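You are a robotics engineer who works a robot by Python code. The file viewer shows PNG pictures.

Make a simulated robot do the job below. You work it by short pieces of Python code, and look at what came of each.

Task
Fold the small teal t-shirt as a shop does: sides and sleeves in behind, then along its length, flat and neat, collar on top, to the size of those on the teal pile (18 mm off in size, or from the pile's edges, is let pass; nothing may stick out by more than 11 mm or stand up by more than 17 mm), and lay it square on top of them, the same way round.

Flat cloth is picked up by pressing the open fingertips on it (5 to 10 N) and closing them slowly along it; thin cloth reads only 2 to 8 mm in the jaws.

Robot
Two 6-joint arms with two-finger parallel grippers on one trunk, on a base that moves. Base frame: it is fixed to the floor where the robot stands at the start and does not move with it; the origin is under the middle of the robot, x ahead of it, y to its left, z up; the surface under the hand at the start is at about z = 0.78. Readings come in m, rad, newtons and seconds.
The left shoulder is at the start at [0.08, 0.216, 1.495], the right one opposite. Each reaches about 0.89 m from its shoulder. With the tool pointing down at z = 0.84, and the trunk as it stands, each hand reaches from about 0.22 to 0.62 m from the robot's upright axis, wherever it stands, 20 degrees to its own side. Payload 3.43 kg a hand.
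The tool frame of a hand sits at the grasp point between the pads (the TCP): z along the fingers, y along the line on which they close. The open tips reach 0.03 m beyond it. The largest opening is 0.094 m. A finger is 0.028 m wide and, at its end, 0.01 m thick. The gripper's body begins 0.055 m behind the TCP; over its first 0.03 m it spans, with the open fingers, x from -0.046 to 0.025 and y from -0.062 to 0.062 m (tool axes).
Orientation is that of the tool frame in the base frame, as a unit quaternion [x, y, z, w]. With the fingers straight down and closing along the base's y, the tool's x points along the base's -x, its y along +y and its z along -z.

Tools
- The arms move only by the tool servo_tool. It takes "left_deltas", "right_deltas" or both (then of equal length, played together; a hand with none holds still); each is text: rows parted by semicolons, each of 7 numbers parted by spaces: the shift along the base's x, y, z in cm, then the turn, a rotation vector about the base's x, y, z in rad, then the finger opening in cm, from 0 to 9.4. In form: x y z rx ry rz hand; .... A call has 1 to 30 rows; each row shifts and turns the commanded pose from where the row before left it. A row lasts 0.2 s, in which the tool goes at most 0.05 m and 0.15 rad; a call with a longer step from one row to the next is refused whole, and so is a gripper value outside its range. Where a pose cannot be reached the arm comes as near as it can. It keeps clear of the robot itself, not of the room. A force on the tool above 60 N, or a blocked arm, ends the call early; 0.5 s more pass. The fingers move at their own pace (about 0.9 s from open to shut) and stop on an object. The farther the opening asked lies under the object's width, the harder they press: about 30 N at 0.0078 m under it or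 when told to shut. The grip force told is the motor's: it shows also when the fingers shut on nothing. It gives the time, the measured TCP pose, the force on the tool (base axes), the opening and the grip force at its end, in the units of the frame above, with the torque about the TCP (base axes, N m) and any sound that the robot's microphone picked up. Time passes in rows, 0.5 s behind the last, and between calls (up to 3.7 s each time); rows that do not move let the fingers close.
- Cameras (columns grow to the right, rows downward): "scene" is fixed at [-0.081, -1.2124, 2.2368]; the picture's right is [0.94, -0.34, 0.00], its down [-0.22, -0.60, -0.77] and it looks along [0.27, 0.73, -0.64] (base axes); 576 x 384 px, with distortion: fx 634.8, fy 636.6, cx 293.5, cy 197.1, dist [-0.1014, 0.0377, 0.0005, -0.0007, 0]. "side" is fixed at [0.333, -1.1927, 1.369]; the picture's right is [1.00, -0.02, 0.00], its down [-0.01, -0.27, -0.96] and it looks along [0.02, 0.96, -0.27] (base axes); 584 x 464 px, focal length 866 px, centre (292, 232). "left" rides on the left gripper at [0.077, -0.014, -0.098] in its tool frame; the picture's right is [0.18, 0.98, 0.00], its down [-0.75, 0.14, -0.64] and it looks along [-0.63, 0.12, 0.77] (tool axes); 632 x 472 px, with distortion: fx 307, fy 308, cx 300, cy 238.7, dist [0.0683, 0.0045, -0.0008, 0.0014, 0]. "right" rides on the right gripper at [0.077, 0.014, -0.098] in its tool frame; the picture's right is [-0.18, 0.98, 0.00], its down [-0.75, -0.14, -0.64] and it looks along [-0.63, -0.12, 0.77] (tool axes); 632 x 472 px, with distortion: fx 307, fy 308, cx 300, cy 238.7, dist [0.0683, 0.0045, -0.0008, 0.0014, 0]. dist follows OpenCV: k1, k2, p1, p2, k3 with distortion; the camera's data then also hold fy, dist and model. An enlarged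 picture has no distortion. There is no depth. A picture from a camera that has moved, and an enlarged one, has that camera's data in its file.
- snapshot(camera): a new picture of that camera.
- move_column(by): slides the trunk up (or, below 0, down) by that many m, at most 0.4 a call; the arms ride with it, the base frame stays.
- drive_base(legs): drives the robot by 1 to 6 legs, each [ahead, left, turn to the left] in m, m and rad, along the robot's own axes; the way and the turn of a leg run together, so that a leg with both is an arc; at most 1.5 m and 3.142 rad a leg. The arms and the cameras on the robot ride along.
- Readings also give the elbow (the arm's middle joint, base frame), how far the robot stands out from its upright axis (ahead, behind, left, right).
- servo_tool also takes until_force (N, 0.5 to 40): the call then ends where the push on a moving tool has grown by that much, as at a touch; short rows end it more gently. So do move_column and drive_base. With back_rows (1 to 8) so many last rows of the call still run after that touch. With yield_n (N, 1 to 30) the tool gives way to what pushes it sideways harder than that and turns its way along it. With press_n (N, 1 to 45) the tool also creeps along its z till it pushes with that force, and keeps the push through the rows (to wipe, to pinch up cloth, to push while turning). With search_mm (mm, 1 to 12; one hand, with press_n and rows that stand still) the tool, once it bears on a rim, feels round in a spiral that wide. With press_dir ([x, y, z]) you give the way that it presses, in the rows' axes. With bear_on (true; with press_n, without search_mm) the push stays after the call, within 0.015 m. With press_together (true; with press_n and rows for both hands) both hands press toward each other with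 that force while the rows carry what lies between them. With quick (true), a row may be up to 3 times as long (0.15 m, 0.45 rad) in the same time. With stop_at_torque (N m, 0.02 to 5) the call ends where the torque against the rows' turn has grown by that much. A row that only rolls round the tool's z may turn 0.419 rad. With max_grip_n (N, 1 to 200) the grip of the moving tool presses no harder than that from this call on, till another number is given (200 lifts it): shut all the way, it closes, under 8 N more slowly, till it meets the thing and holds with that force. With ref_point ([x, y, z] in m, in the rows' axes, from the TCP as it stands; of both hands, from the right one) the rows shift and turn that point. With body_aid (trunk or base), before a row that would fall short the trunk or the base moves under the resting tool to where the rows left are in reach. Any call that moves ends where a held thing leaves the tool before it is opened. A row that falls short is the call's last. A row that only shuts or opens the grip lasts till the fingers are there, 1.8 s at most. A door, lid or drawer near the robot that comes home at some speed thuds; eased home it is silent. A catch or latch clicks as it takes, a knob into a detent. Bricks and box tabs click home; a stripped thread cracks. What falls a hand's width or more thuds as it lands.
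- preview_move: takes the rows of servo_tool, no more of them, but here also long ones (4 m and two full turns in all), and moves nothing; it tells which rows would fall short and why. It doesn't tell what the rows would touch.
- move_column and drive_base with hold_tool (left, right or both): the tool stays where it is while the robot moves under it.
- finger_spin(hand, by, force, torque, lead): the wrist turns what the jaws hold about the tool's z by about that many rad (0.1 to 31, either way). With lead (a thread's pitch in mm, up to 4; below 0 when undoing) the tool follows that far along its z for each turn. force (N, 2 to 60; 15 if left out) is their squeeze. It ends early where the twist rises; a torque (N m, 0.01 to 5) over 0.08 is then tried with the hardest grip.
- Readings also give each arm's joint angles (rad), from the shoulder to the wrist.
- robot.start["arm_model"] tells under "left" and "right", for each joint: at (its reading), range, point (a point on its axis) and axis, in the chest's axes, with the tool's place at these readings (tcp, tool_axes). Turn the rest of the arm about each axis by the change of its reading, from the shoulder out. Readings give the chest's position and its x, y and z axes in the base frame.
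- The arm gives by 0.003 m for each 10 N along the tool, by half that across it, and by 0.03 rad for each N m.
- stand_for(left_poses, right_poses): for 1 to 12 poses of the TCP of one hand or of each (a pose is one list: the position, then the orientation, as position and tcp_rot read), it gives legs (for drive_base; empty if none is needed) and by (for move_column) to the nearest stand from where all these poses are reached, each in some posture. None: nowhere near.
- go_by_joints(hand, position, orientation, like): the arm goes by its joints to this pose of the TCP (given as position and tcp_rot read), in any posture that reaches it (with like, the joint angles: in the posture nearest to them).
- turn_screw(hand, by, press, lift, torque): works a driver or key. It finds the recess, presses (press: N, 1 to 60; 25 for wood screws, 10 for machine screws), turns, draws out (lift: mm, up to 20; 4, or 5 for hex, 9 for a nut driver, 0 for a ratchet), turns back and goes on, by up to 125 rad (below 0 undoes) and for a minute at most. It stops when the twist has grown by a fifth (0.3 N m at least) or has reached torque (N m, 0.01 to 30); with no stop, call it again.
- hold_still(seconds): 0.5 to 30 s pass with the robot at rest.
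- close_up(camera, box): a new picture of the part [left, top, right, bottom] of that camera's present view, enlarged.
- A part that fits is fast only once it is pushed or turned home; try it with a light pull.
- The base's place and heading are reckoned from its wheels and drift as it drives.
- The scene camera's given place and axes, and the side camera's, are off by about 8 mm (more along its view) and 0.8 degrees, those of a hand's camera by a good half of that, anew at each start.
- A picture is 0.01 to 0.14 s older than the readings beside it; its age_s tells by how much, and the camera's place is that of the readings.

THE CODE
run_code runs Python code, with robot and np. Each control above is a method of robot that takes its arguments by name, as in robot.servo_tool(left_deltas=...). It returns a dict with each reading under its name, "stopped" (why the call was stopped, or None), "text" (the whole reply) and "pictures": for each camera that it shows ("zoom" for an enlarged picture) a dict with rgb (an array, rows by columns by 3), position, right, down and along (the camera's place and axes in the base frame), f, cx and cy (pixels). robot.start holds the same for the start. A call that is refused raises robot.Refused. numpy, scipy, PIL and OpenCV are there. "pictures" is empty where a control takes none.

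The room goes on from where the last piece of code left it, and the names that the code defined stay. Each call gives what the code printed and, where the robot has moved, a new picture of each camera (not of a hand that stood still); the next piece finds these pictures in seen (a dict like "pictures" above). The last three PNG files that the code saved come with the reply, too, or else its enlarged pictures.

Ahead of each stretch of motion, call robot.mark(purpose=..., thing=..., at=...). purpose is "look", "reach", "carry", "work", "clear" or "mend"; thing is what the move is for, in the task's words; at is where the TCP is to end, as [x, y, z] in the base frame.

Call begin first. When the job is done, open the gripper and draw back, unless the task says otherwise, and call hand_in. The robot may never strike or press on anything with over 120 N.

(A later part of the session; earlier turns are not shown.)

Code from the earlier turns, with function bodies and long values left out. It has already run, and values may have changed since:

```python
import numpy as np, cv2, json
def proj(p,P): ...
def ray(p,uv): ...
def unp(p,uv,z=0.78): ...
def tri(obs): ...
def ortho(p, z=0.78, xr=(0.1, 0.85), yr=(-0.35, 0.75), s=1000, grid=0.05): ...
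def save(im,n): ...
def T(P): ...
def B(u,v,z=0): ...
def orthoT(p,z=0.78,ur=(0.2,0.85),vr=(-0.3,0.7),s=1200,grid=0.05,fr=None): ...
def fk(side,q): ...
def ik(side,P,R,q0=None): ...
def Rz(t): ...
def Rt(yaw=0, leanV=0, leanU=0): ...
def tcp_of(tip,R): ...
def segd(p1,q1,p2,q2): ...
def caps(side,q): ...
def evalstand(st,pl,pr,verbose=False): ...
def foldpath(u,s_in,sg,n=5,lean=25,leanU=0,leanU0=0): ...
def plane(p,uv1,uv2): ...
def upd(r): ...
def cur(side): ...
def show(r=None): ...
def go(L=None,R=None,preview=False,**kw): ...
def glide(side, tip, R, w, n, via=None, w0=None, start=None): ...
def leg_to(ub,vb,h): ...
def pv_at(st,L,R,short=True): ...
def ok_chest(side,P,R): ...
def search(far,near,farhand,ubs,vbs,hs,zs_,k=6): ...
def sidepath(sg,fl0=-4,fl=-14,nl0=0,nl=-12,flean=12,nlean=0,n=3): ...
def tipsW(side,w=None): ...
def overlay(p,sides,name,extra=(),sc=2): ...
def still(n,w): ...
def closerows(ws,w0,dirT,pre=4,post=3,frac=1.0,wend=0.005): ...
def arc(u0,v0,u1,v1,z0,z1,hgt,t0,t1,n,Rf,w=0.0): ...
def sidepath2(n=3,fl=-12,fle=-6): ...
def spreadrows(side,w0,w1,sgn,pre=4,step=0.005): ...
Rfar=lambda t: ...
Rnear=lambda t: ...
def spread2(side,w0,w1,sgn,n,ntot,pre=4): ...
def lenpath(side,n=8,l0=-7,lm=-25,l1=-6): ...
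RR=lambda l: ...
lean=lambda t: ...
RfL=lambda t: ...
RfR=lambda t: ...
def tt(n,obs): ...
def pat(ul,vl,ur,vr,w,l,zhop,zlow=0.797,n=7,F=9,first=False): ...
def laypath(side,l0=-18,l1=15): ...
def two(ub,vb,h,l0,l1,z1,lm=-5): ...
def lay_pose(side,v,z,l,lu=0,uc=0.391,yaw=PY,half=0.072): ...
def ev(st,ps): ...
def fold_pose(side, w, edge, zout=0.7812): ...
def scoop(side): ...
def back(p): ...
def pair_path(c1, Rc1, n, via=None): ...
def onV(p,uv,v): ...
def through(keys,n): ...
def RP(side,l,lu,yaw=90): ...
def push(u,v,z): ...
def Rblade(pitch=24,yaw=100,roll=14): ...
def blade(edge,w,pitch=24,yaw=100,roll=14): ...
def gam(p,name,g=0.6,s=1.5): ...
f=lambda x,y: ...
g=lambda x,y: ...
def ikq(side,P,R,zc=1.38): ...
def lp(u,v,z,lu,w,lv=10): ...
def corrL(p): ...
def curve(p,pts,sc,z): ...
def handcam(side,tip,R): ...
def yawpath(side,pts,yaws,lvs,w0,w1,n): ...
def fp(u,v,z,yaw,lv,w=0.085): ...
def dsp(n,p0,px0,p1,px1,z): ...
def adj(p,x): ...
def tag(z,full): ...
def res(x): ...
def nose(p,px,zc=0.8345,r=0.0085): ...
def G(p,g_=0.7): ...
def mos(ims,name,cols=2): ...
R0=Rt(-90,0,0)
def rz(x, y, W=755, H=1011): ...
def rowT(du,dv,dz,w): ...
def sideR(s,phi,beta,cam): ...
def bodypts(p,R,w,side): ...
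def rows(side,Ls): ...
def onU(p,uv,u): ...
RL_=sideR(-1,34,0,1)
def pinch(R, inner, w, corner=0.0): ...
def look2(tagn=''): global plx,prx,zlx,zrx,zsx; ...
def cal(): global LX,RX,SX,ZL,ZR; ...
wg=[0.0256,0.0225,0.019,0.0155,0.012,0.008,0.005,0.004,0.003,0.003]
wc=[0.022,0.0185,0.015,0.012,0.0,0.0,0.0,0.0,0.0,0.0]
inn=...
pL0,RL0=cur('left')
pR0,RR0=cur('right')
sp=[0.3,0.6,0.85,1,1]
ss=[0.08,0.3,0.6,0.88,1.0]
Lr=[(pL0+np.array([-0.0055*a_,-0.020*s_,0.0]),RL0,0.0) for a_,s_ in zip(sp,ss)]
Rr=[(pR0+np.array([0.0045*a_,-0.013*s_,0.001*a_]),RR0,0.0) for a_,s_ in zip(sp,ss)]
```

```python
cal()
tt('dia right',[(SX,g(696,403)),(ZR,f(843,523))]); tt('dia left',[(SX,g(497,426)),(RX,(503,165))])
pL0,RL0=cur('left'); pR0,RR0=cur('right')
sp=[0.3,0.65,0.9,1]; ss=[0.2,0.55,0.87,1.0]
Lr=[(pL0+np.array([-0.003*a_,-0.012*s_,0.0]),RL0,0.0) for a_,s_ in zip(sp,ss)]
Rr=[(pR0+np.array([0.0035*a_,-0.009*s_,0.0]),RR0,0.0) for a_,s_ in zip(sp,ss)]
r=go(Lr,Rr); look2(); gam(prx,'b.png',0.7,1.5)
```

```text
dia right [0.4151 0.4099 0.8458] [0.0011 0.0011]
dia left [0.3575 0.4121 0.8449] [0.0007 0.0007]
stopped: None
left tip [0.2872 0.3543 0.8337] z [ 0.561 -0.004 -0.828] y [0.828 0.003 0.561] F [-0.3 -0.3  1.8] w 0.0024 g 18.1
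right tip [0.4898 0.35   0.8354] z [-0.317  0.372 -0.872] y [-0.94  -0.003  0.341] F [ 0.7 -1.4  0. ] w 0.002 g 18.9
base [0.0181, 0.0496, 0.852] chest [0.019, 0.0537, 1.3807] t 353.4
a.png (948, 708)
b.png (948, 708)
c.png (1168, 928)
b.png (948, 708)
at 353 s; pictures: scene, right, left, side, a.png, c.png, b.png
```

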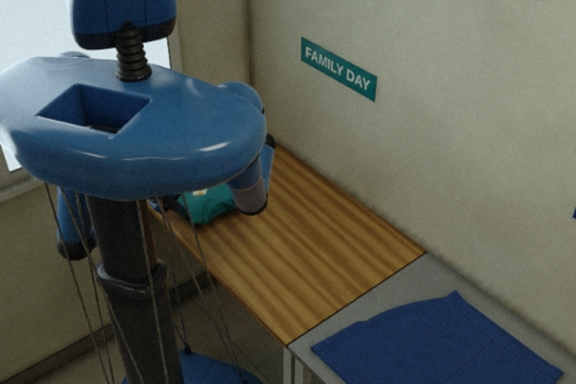

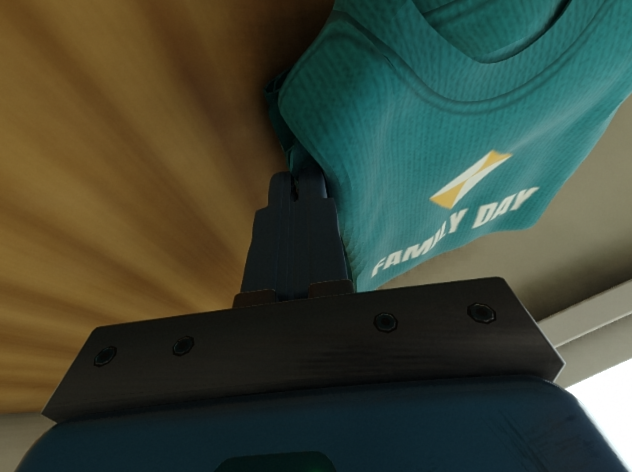

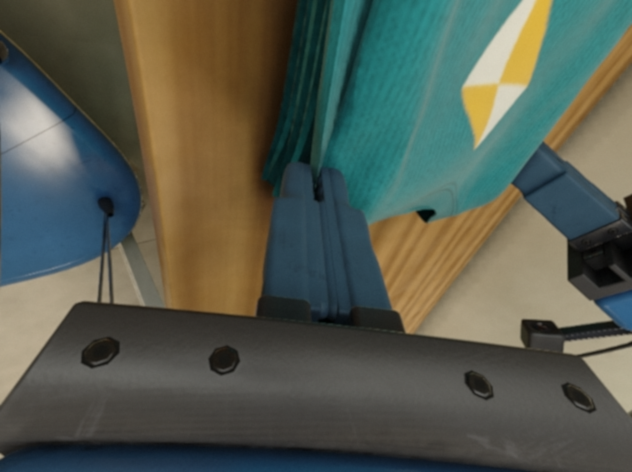

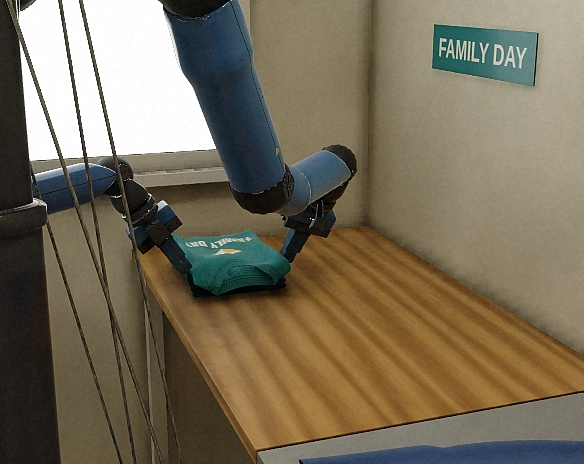

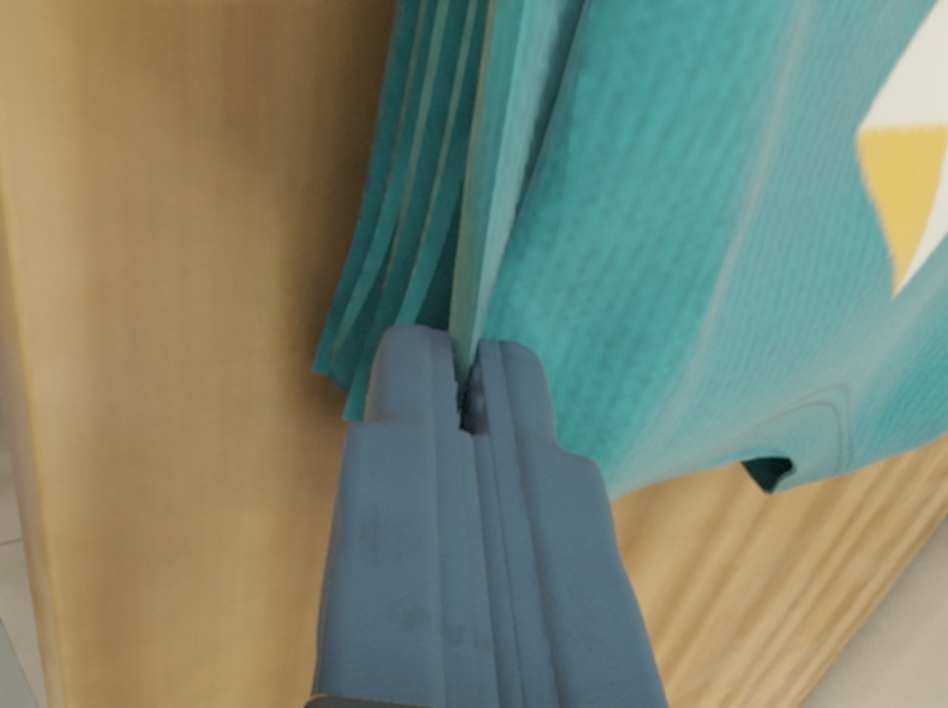

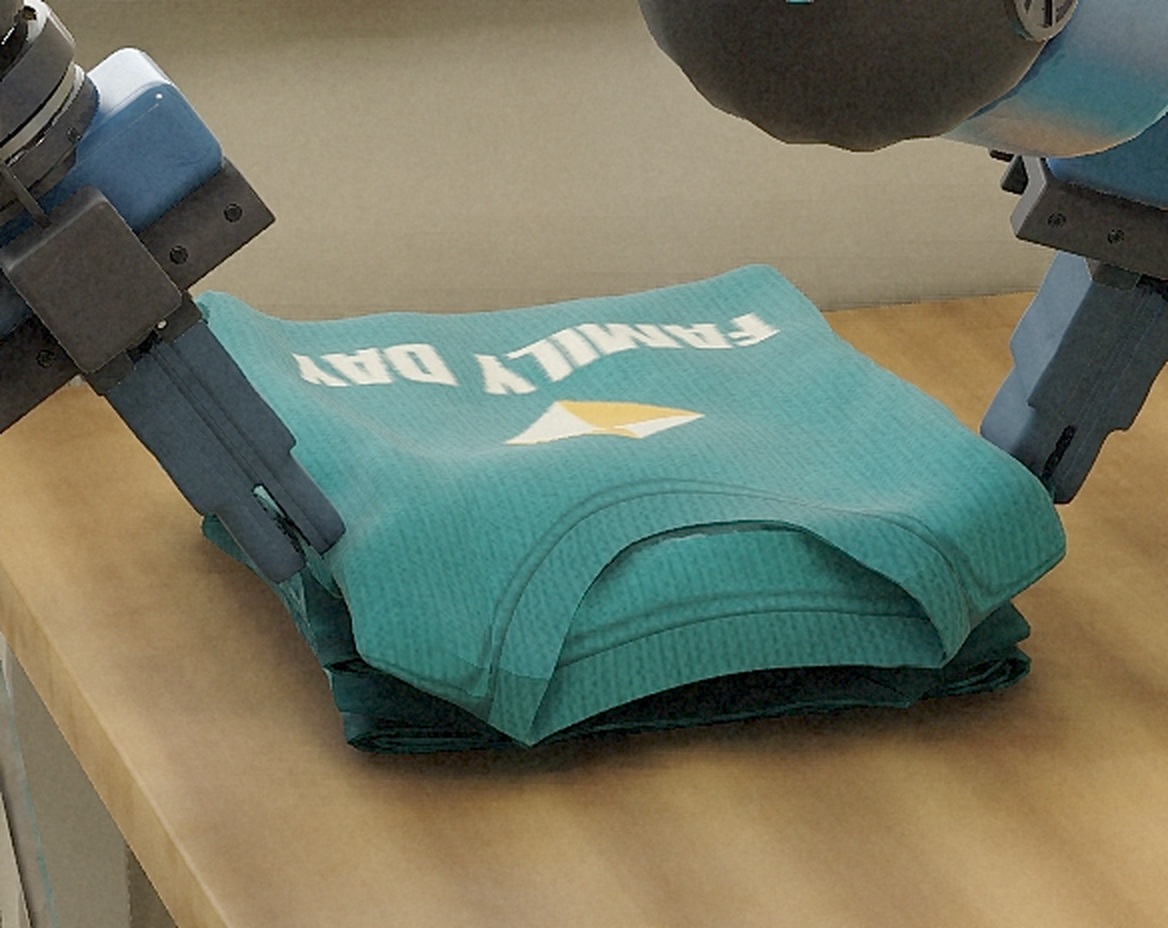

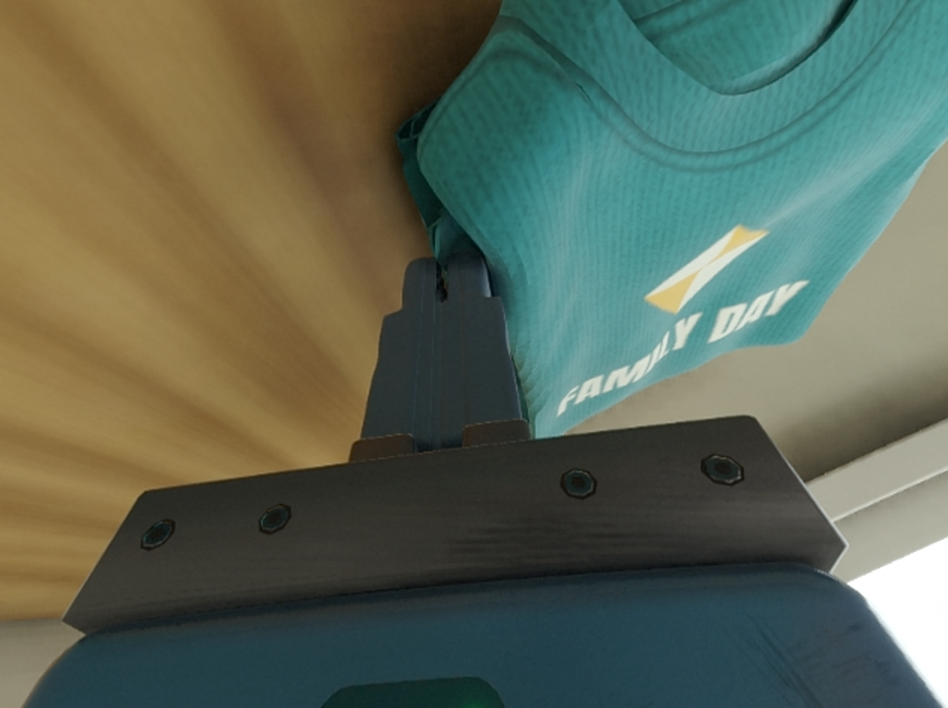

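```python
robot.mark(purpose='mend',thing='small teal t-shirt',at=list(B(0.282,0.354,0.858)))
pL0,RL0=cur('left'); pR0,RR0=cur('right')
dl=[(0.0005,0,0.004),(0.003,0,0.008),(0.007,0,0.009),(0.0105,0,0.006),(0.0115,0,0.001)]
dr=[(-0.0005,0,0.004),(-0.003,0.001,0.008),(-0.0075,0.003,0.009),(-0.0115,0.005,0.006),(-0.0125,0.006,0.001)]
Lr=[(pL0+np.array(d_),RL0,0.0) for d_ in dl]; Rr=[(pR0+np.array(d_),RR0,0.0) for d_ in dr]
r=go(Lr,Rr)
robot.mark(purpose='mend',thing='small teal t-shirt',at=list(B(0.386,0.49,0.935)))
pL0,RL0=cur('left'); zt=RL0[:,2]; yt=RL0[:,1]
Lr=[(pL0,RL0,0.013),(pL0+0.001*yt,RL0,0.013),(pL0+0.001*yt-0.003*zt,RL0,0.013),(pL0-0.001*yt-0.013*zt,RL0,0.013),(pL0-0.003*yt-0.027*zt,RL0,0.016)]
for s_,p_ in zip([0.1,0.25,0.43,0.62,0.8,0.93,1.0,1.0],[(0.279,0.358,0.869),(0.284,0.369,0.885),(0.298,0.388,0.897),(0.319,0.414,0.904),(0.343,0.442,0.905),(0.365,0.467,0.905),(0.380,0.483,0.905),(0.386,0.490,0.905)]):
    R_=sideR(-1,34*(1-s_),0,1); Lr.append((tcp_of(np.array(p_),R_),R_,0.02+0.07*s_))
r_=go(Lr,None,preview=True)
if 'short' not in r_['text']:
    r=go(Lr,None); look2(); gam(plx,'a.png',0.8,1.5); gam(prx,'b.png',0.7,1.5)
```

```text
stopped: None
left tip [0.2982 0.3541 0.8347] z [ 0.558 -0.003 -0.83 ] y [0.83  0.004 0.558] F [-0.7  0.2  2.3] w 0.0024 g 18.0
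right tip [0.4775 0.3554 0.8369] z [-0.317  0.372 -0.872] y [-0.94  -0.003  0.341] F [ 0.5 -1.1  0.7] w 0.002 g 18.2
base [0.0181, 0.0496, 0.852] chest [0.019, 0.0536, 1.3807] t 354.9
every row is in reach
stopped: None
left tip [0.3862 0.4901 0.9048] z [ 0.006  0.002 -1.   ] y [ 1.    -0.001  0.006] F [-1.3  1.   1.1] w 0.09 g 0.1
right tip [0.4776 0.3554 0.8369] z [-0.317  0.372 -0.872] y [-0.94  -0.003  0.341] F [ 0.4 -1.3  0.7] w 0.002 g 18.9
base [0.018, 0.0496, 0.852] chest [0.019, 0.0536, 1.3807] t 358.5
a.png (948, 708)
b.png (948, 708)
c.png (1168, 928)
a.png (948, 708)
b.png (948, 708)
at 359 s; pictures: scene, right, left, side, c.png, a.png, b.png
```

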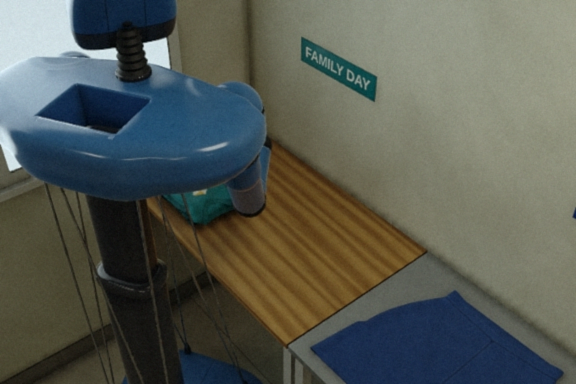

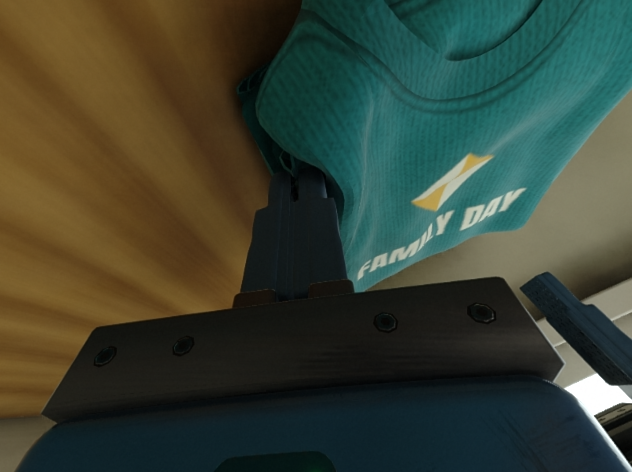

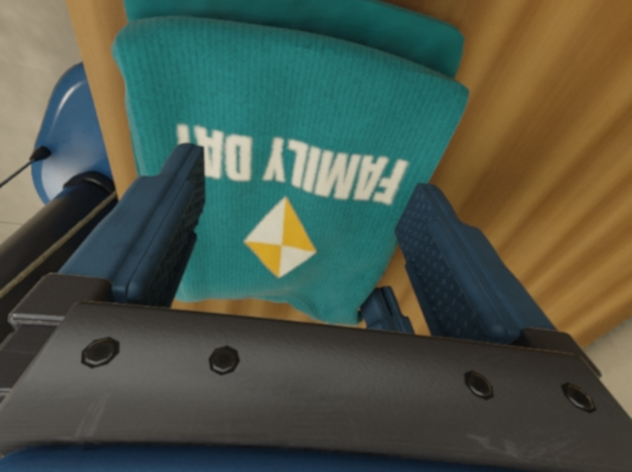

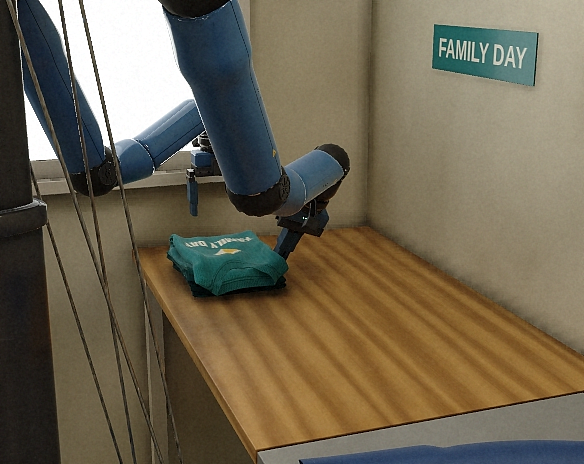

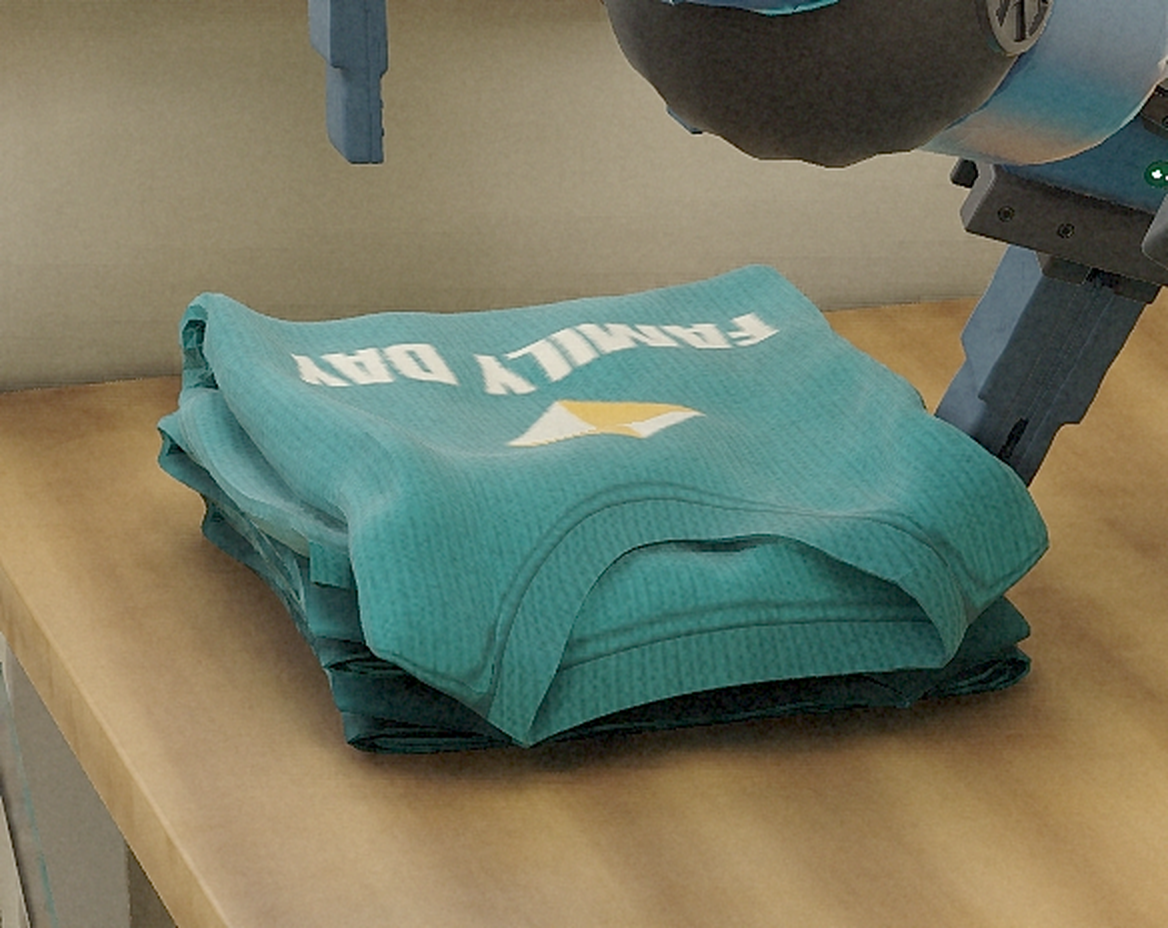

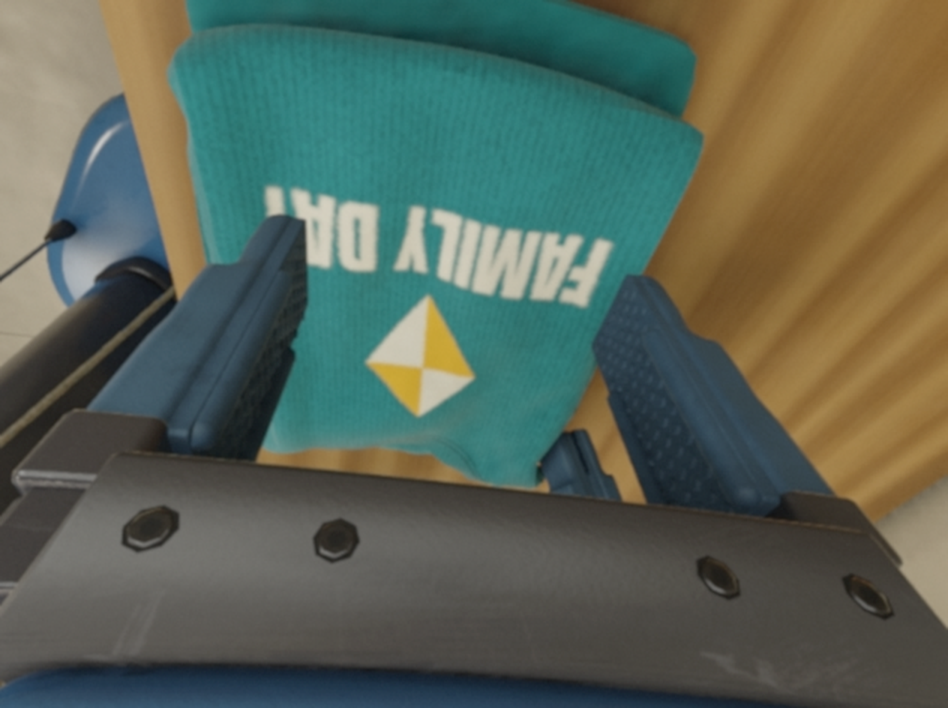

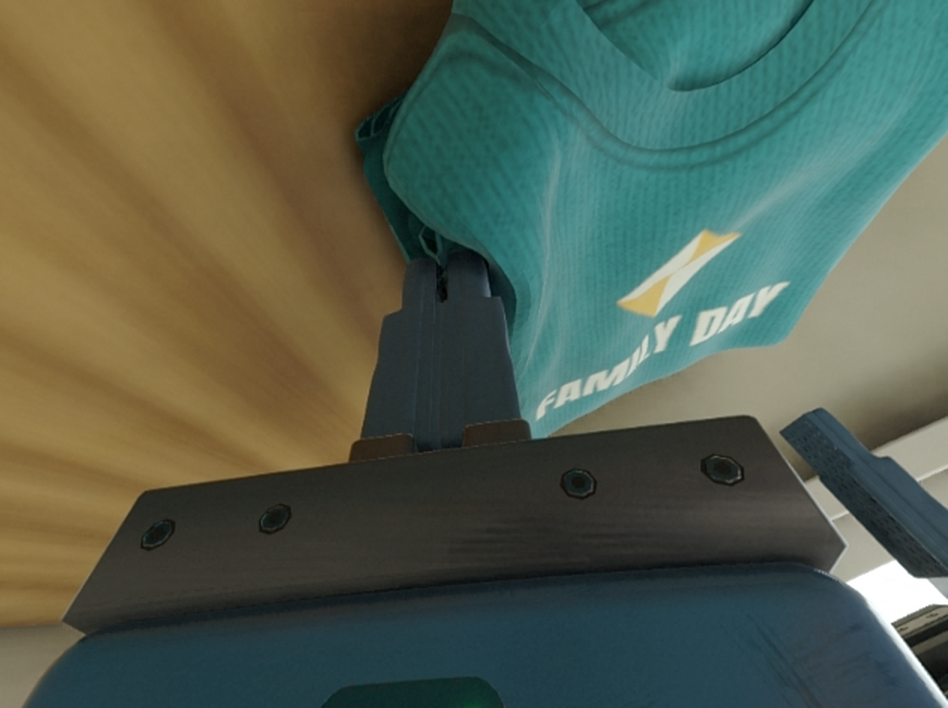

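```python
cal()
tt('dia right',[(LX,f(476,375)),(SX,g(705,414)),(RX,f(616,302))]); tt('Y foot',[(LX,f(264,186)),(SX,g(292,355))]); tt('F foot',[(LX,f(614,241)),(SX,g(732,318))])
for n_,uv in [('nose',(200,32)),('nose',(280,25)),('nose',(420,42)),('nose',(560,75)),('nose',(690,128))]:
    print(n_,[np.round(T(unp(LX,f(*uv),z)),4)[:2].tolist() for z in (0.835,0.845)])
robot.mark(purpose='mend',thing='small teal t-shirt',at=list(B(0.386,0.497,0.872)))
pR0,RR0=cur('right')
dr=[(0,0,0,0.013),(0,0,0,0.013),(0.0005,0,0.003,0.013),(0.004,0,0.012,0.013),(0.012,0,0.024,0.016),(0.026,0.002,0.034,0.022),(0.042,0.004,0.040,0.028),(0.052,0.005,0.042,0.03)]
Rr=[(pR0+np.array(d_[:3]),RR0,d_[3]) for d_ in dr]
pts=[(0.386,0.490,0.903),(0.386,0.491,0.897),(0.385,0.492,0.888),(0.385,0.493,0.877),(0.384,0.494,0.866),(0.384,0.495,0.856),(0.384,0.496,0.848),(0.384,0.497,0.842)]
Lr=[(tcp_of(np.array(p_),R0),R0,0.094) for p_ in pts]
r=go(Lr,Rr); look2(); gam(plx,'a.png',0.8,1.5); gam(prx,'b.png',0.7,1.5)
```

```text
dia right [0.4145 0.4019 0.8447] [0.0008 0.0014 0.0014]
Y foot [0.3156 0.4864 0.8497] [0.0004 0.0004]
F foot [0.4513 0.4883 0.8478] [0.0026 0.0026]
nose [[0.2953, 0.5268], [0.2992, 0.5286]]
nose [[0.3208, 0.5339], [0.3234, 0.5353]]
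nose [[0.3663, 0.5382], [0.3665, 0.5394]]
nose [[0.4159, 0.5373], [0.4135, 0.5385]]
nose [[0.4692, 0.5287], [0.4641, 0.5304]]
stopped: None
left tip [0.384  0.4966 0.8421] z [-0.003  0.    -1.   ] y [ 1.    -0.001 -0.003] F [-0.2 -0.5  0.3] w 0.094 g 0.1
right tip [0.5295 0.3609 0.8788] z [-0.321  0.376 -0.869] y [-0.938 -0.003  0.346] F [ 1.3 -1.9 -0.2] w 0.0312 g 0.0
base [0.0181, 0.0496, 0.852] chest [0.0188, 0.0535, 1.3807] t 360.7
a.png (948, 708)
b.png (948, 708)
c.png (1168, 928)
a.png (948, 708)
b.png (948, 708)
at 361 s; pictures: scene, right, left, side, c.png, a.png, b.png
```

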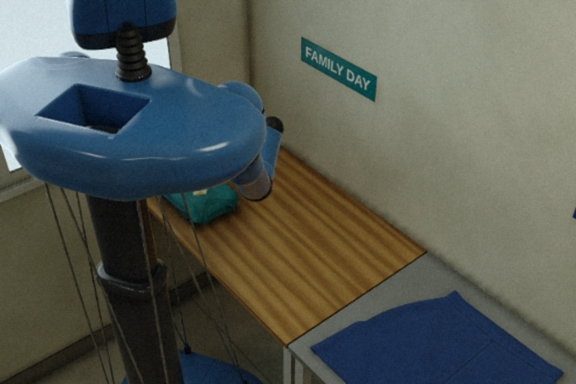

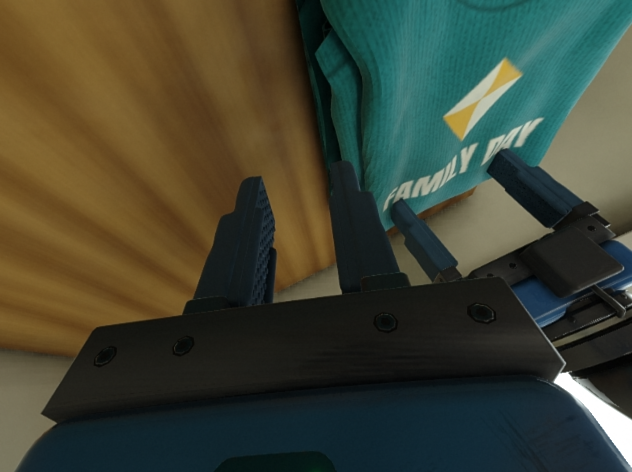

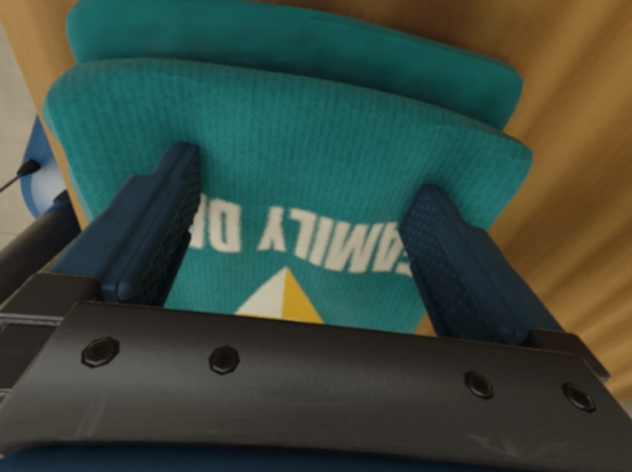

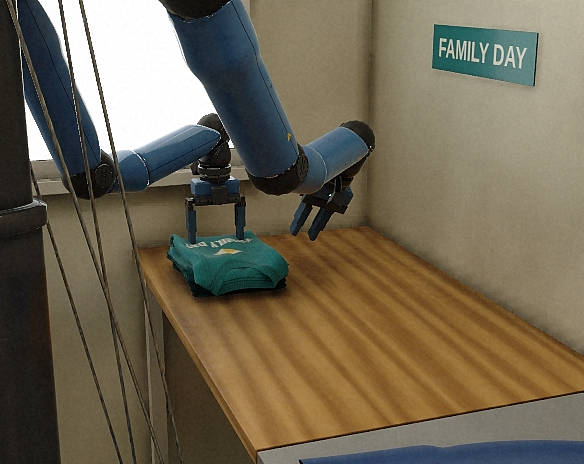

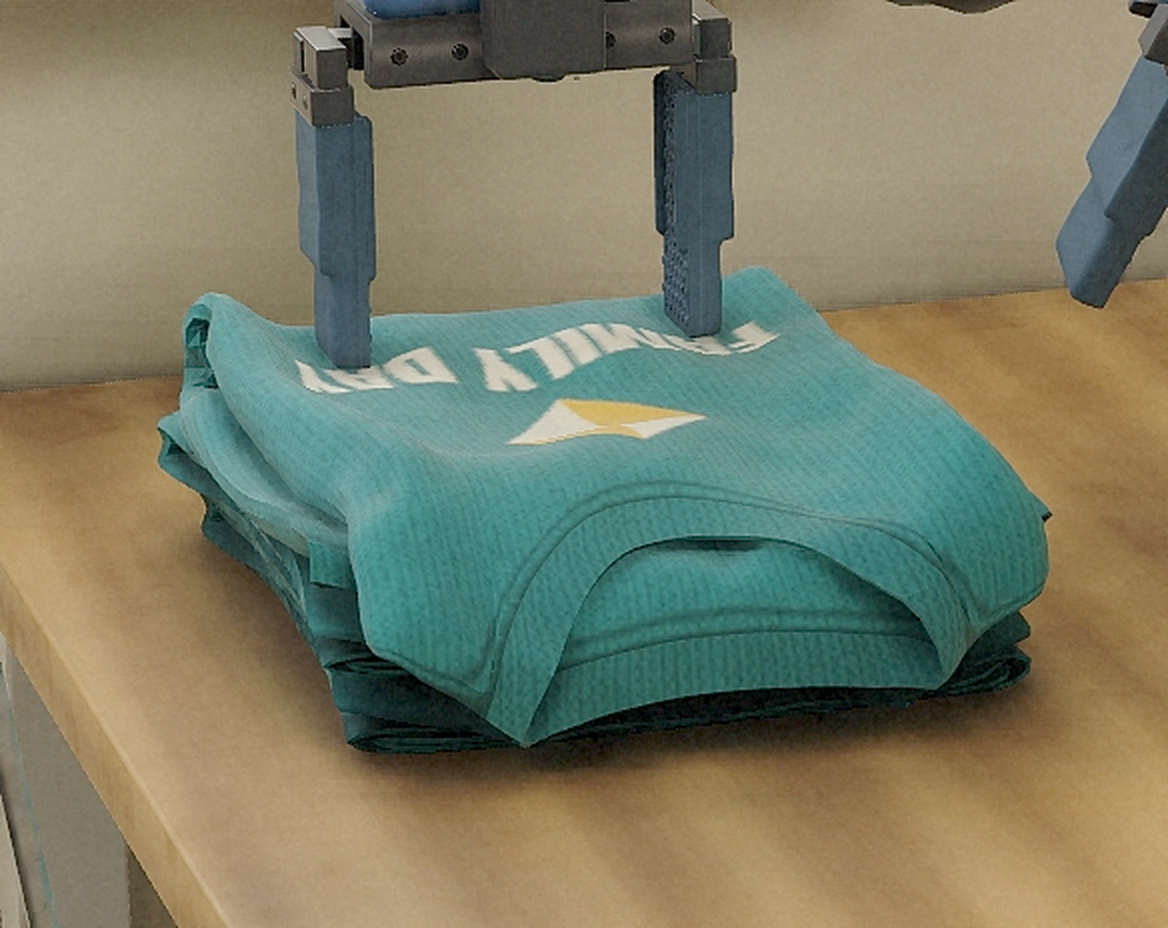

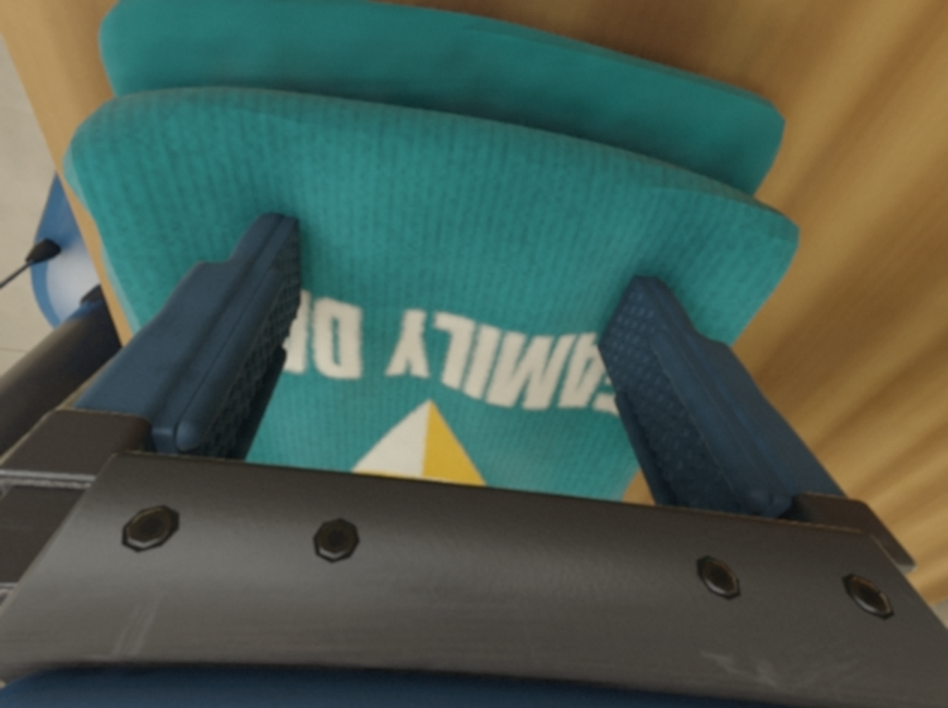

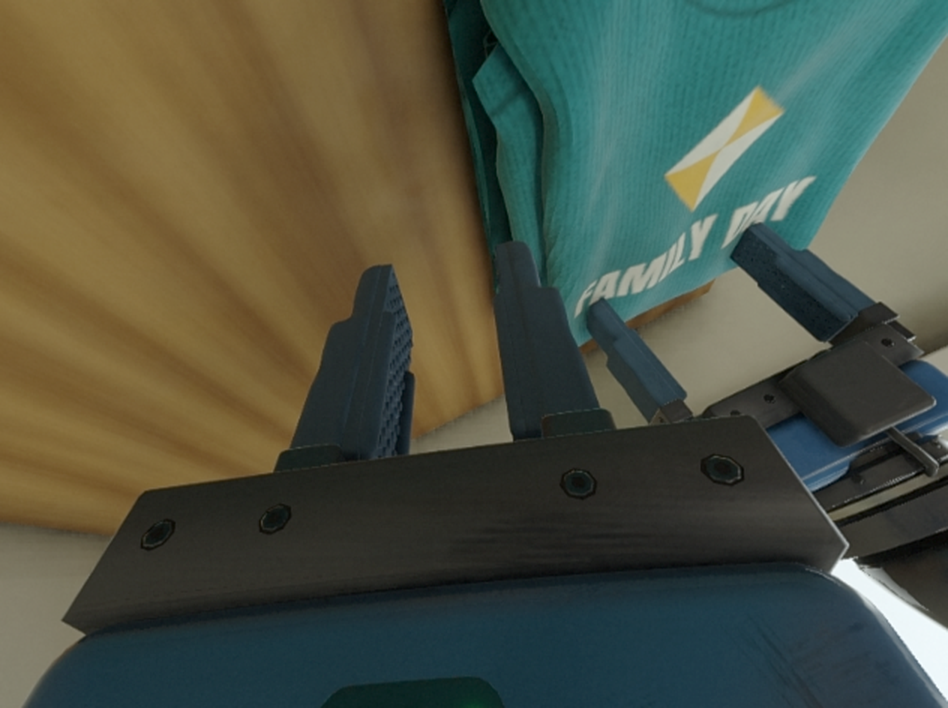

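```python
cal(); tt('far hem',[(RX,f(472,82)),(SX,g(1052,515))])
robot.mark(purpose='mend',thing='small teal t-shirt',at=list(B(0.384,0.545,0.868)))
pts=[(0.384,0.498,0.8395),(0.384,0.502,0.8385),(0.384,0.508,0.8385),(0.384,0.515,0.8385),(0.384,0.520,0.8385),(0.384,0.522,0.8385)]
Lr=[(tcp_of(np.array(p_),R0),R0,0.094) for p_ in pts]
r=go(Lr,None); look2(); gam(plx,'a.png',0.8,1.5); gam(prx,'b.png',0.7,1.5)
```

```text
far hem [0.4937 0.3304 0.8292] [0.0004 0.0004]
stopped: None
left tip [0.384  0.5218 0.8382] z [-0.003  0.    -1.   ] y [ 1.    -0.004 -0.003] F [-1.1 -1.   1.8] w 0.094 g 0.1
right tip [0.5295 0.3609 0.8785] z [-0.321  0.376 -0.869] y [-0.938 -0.003  0.346] F [ 1.1 -1.6 -0.3] w 0.0312 g 0.0
base [0.0181, 0.0496, 0.852] chest [0.0191, 0.0536, 1.3807] t 362.2
a.png (948, 708)
b.png (948, 708)
c.png (1168, 928)
a.png (948, 708)
b.png (948, 708)
at 362 s; pictures: scene, left, side, c.png, a.png, b.png
```

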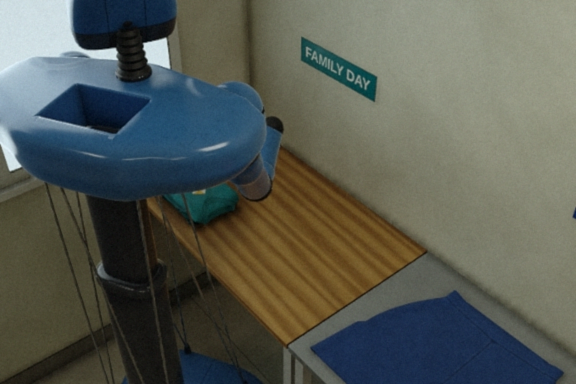

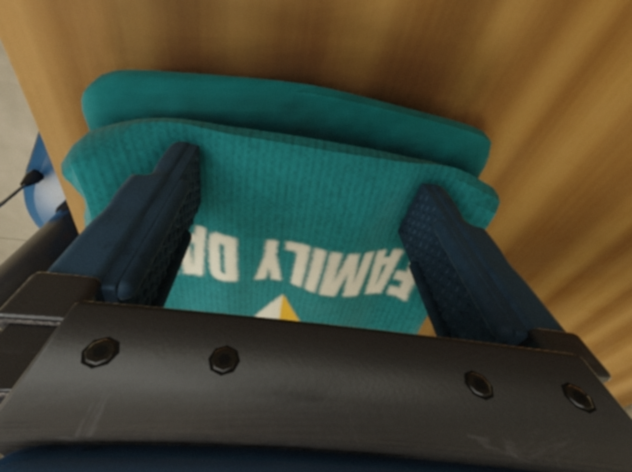

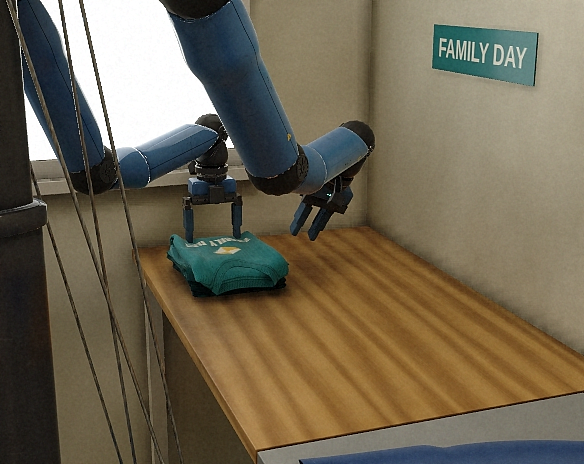

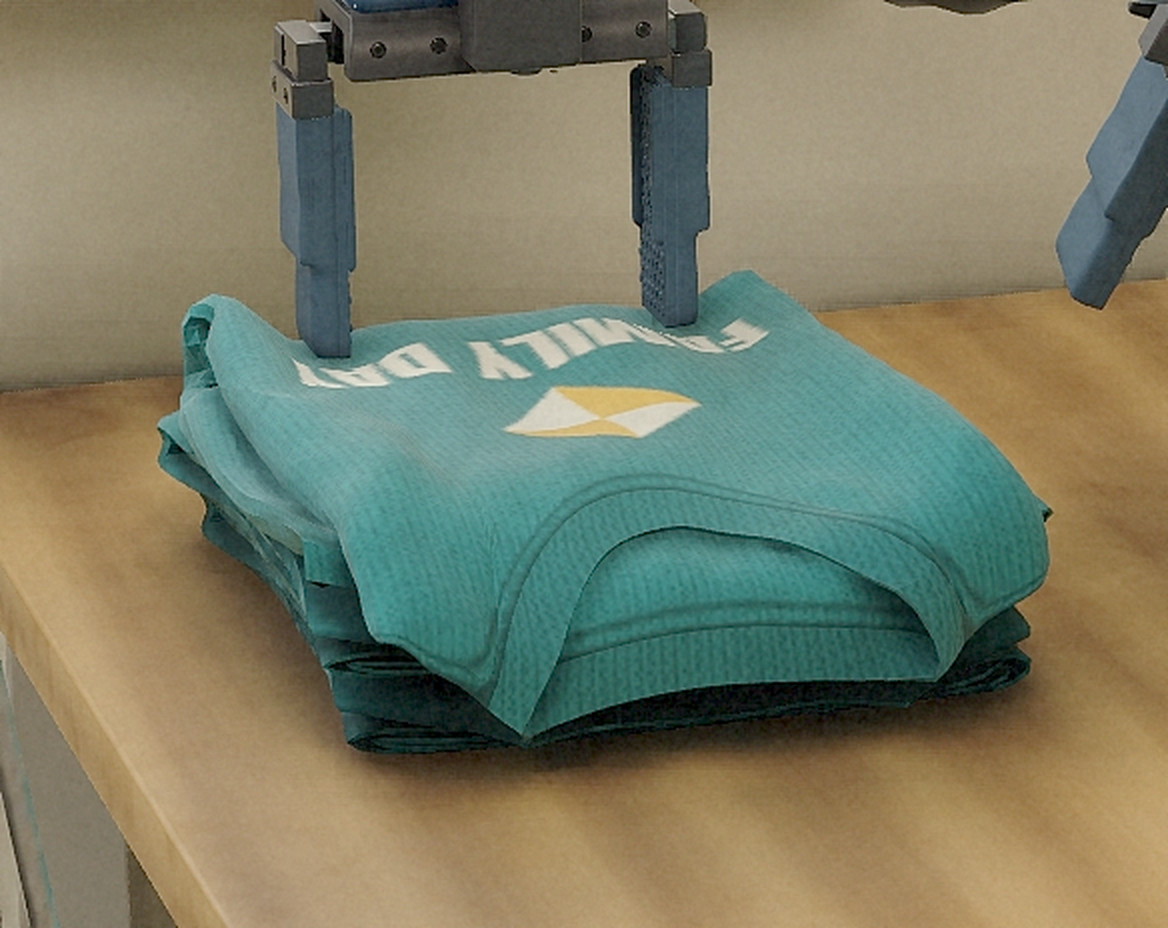

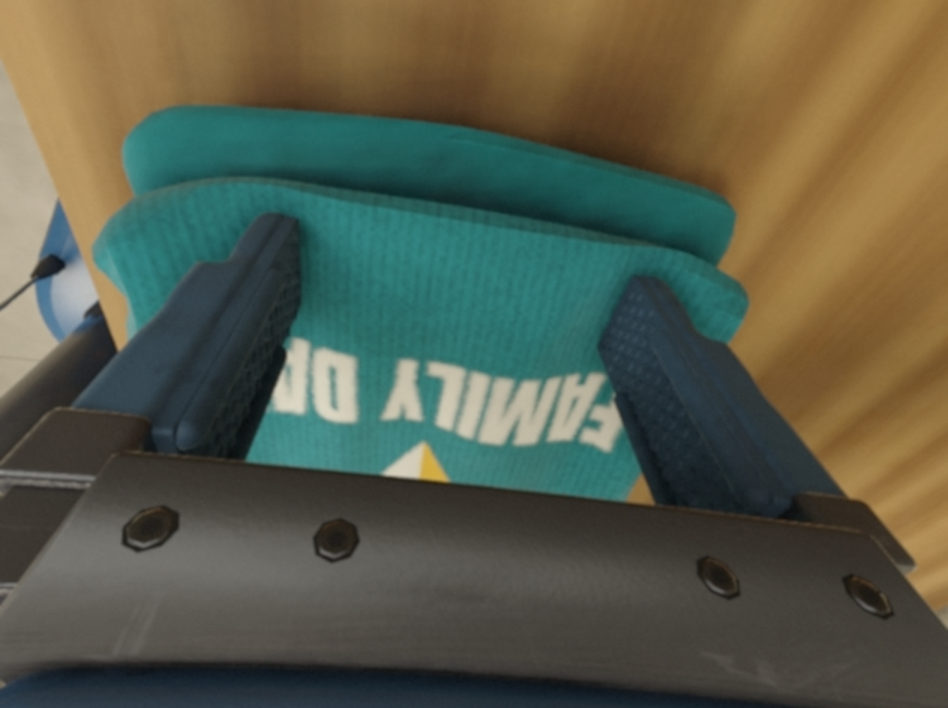

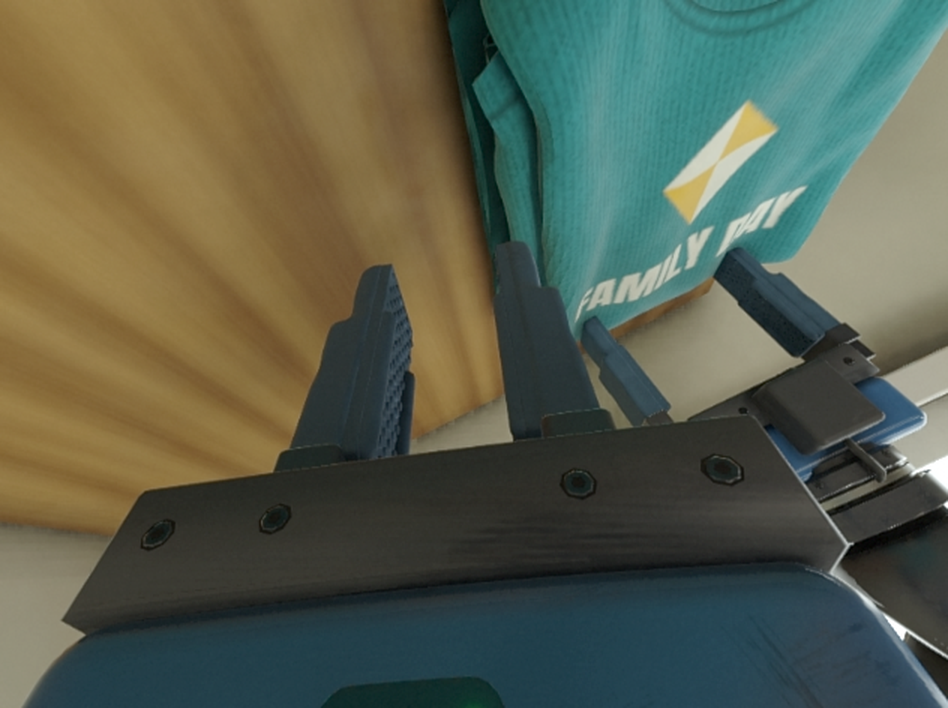

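```python
cal(); tt('far hem',[(RX,f(472,84)),(SX,g(1053,513))]); tt('dia right',[(SX,g(699,405)),(RX,f(663,192))])
pts=[(0.384,0.522,0.846),(0.384,0.518,0.856),(0.384,0.506,0.861),(0.384,0.493,0.858),(0.384,0.488,0.849),(0.384,0.488,0.840),(0.384,0.488,0.836),(0.384,0.490,0.8345),(0.384,0.496,0.8345),(0.384,0.502,0.8345)]
Lr=[(tcp_of(np.array(p_),R0),R0,0.094) for p_ in pts]
r=go(Lr,None); look2(); gam(plx,'a.png',0.8,1.5); gam(prx,'b.png',0.7,1.5)
```

```text
far hem [0.494  0.3304 0.8298] [0.0004 0.0004]
dia right [0.4151 0.4073 0.8466] [0.0005 0.0005]
stopped: None
left tip [0.3843 0.5021 0.8355] z [ 0.002 -0.006 -1.   ] y [1.    0.004 0.002] F [-1.7 -0.3  1.6] w 0.094 g 0.1
right tip [0.5295 0.3607 0.8786] z [-0.321  0.376 -0.869] y [-0.938 -0.003  0.346] F [ 1.2 -1.8 -0.2] w 0.0312 g 0.1
base [0.0181, 0.0496, 0.852] chest [0.0191, 0.0534, 1.3807] t 364.6
a.png (948, 708)
b.png (948, 708)
c.png (1168, 928)
a.png (948, 708)
b.png (948, 708)
at 365 s; pictures: scene, left, side, c.png, a.png, b.png
```

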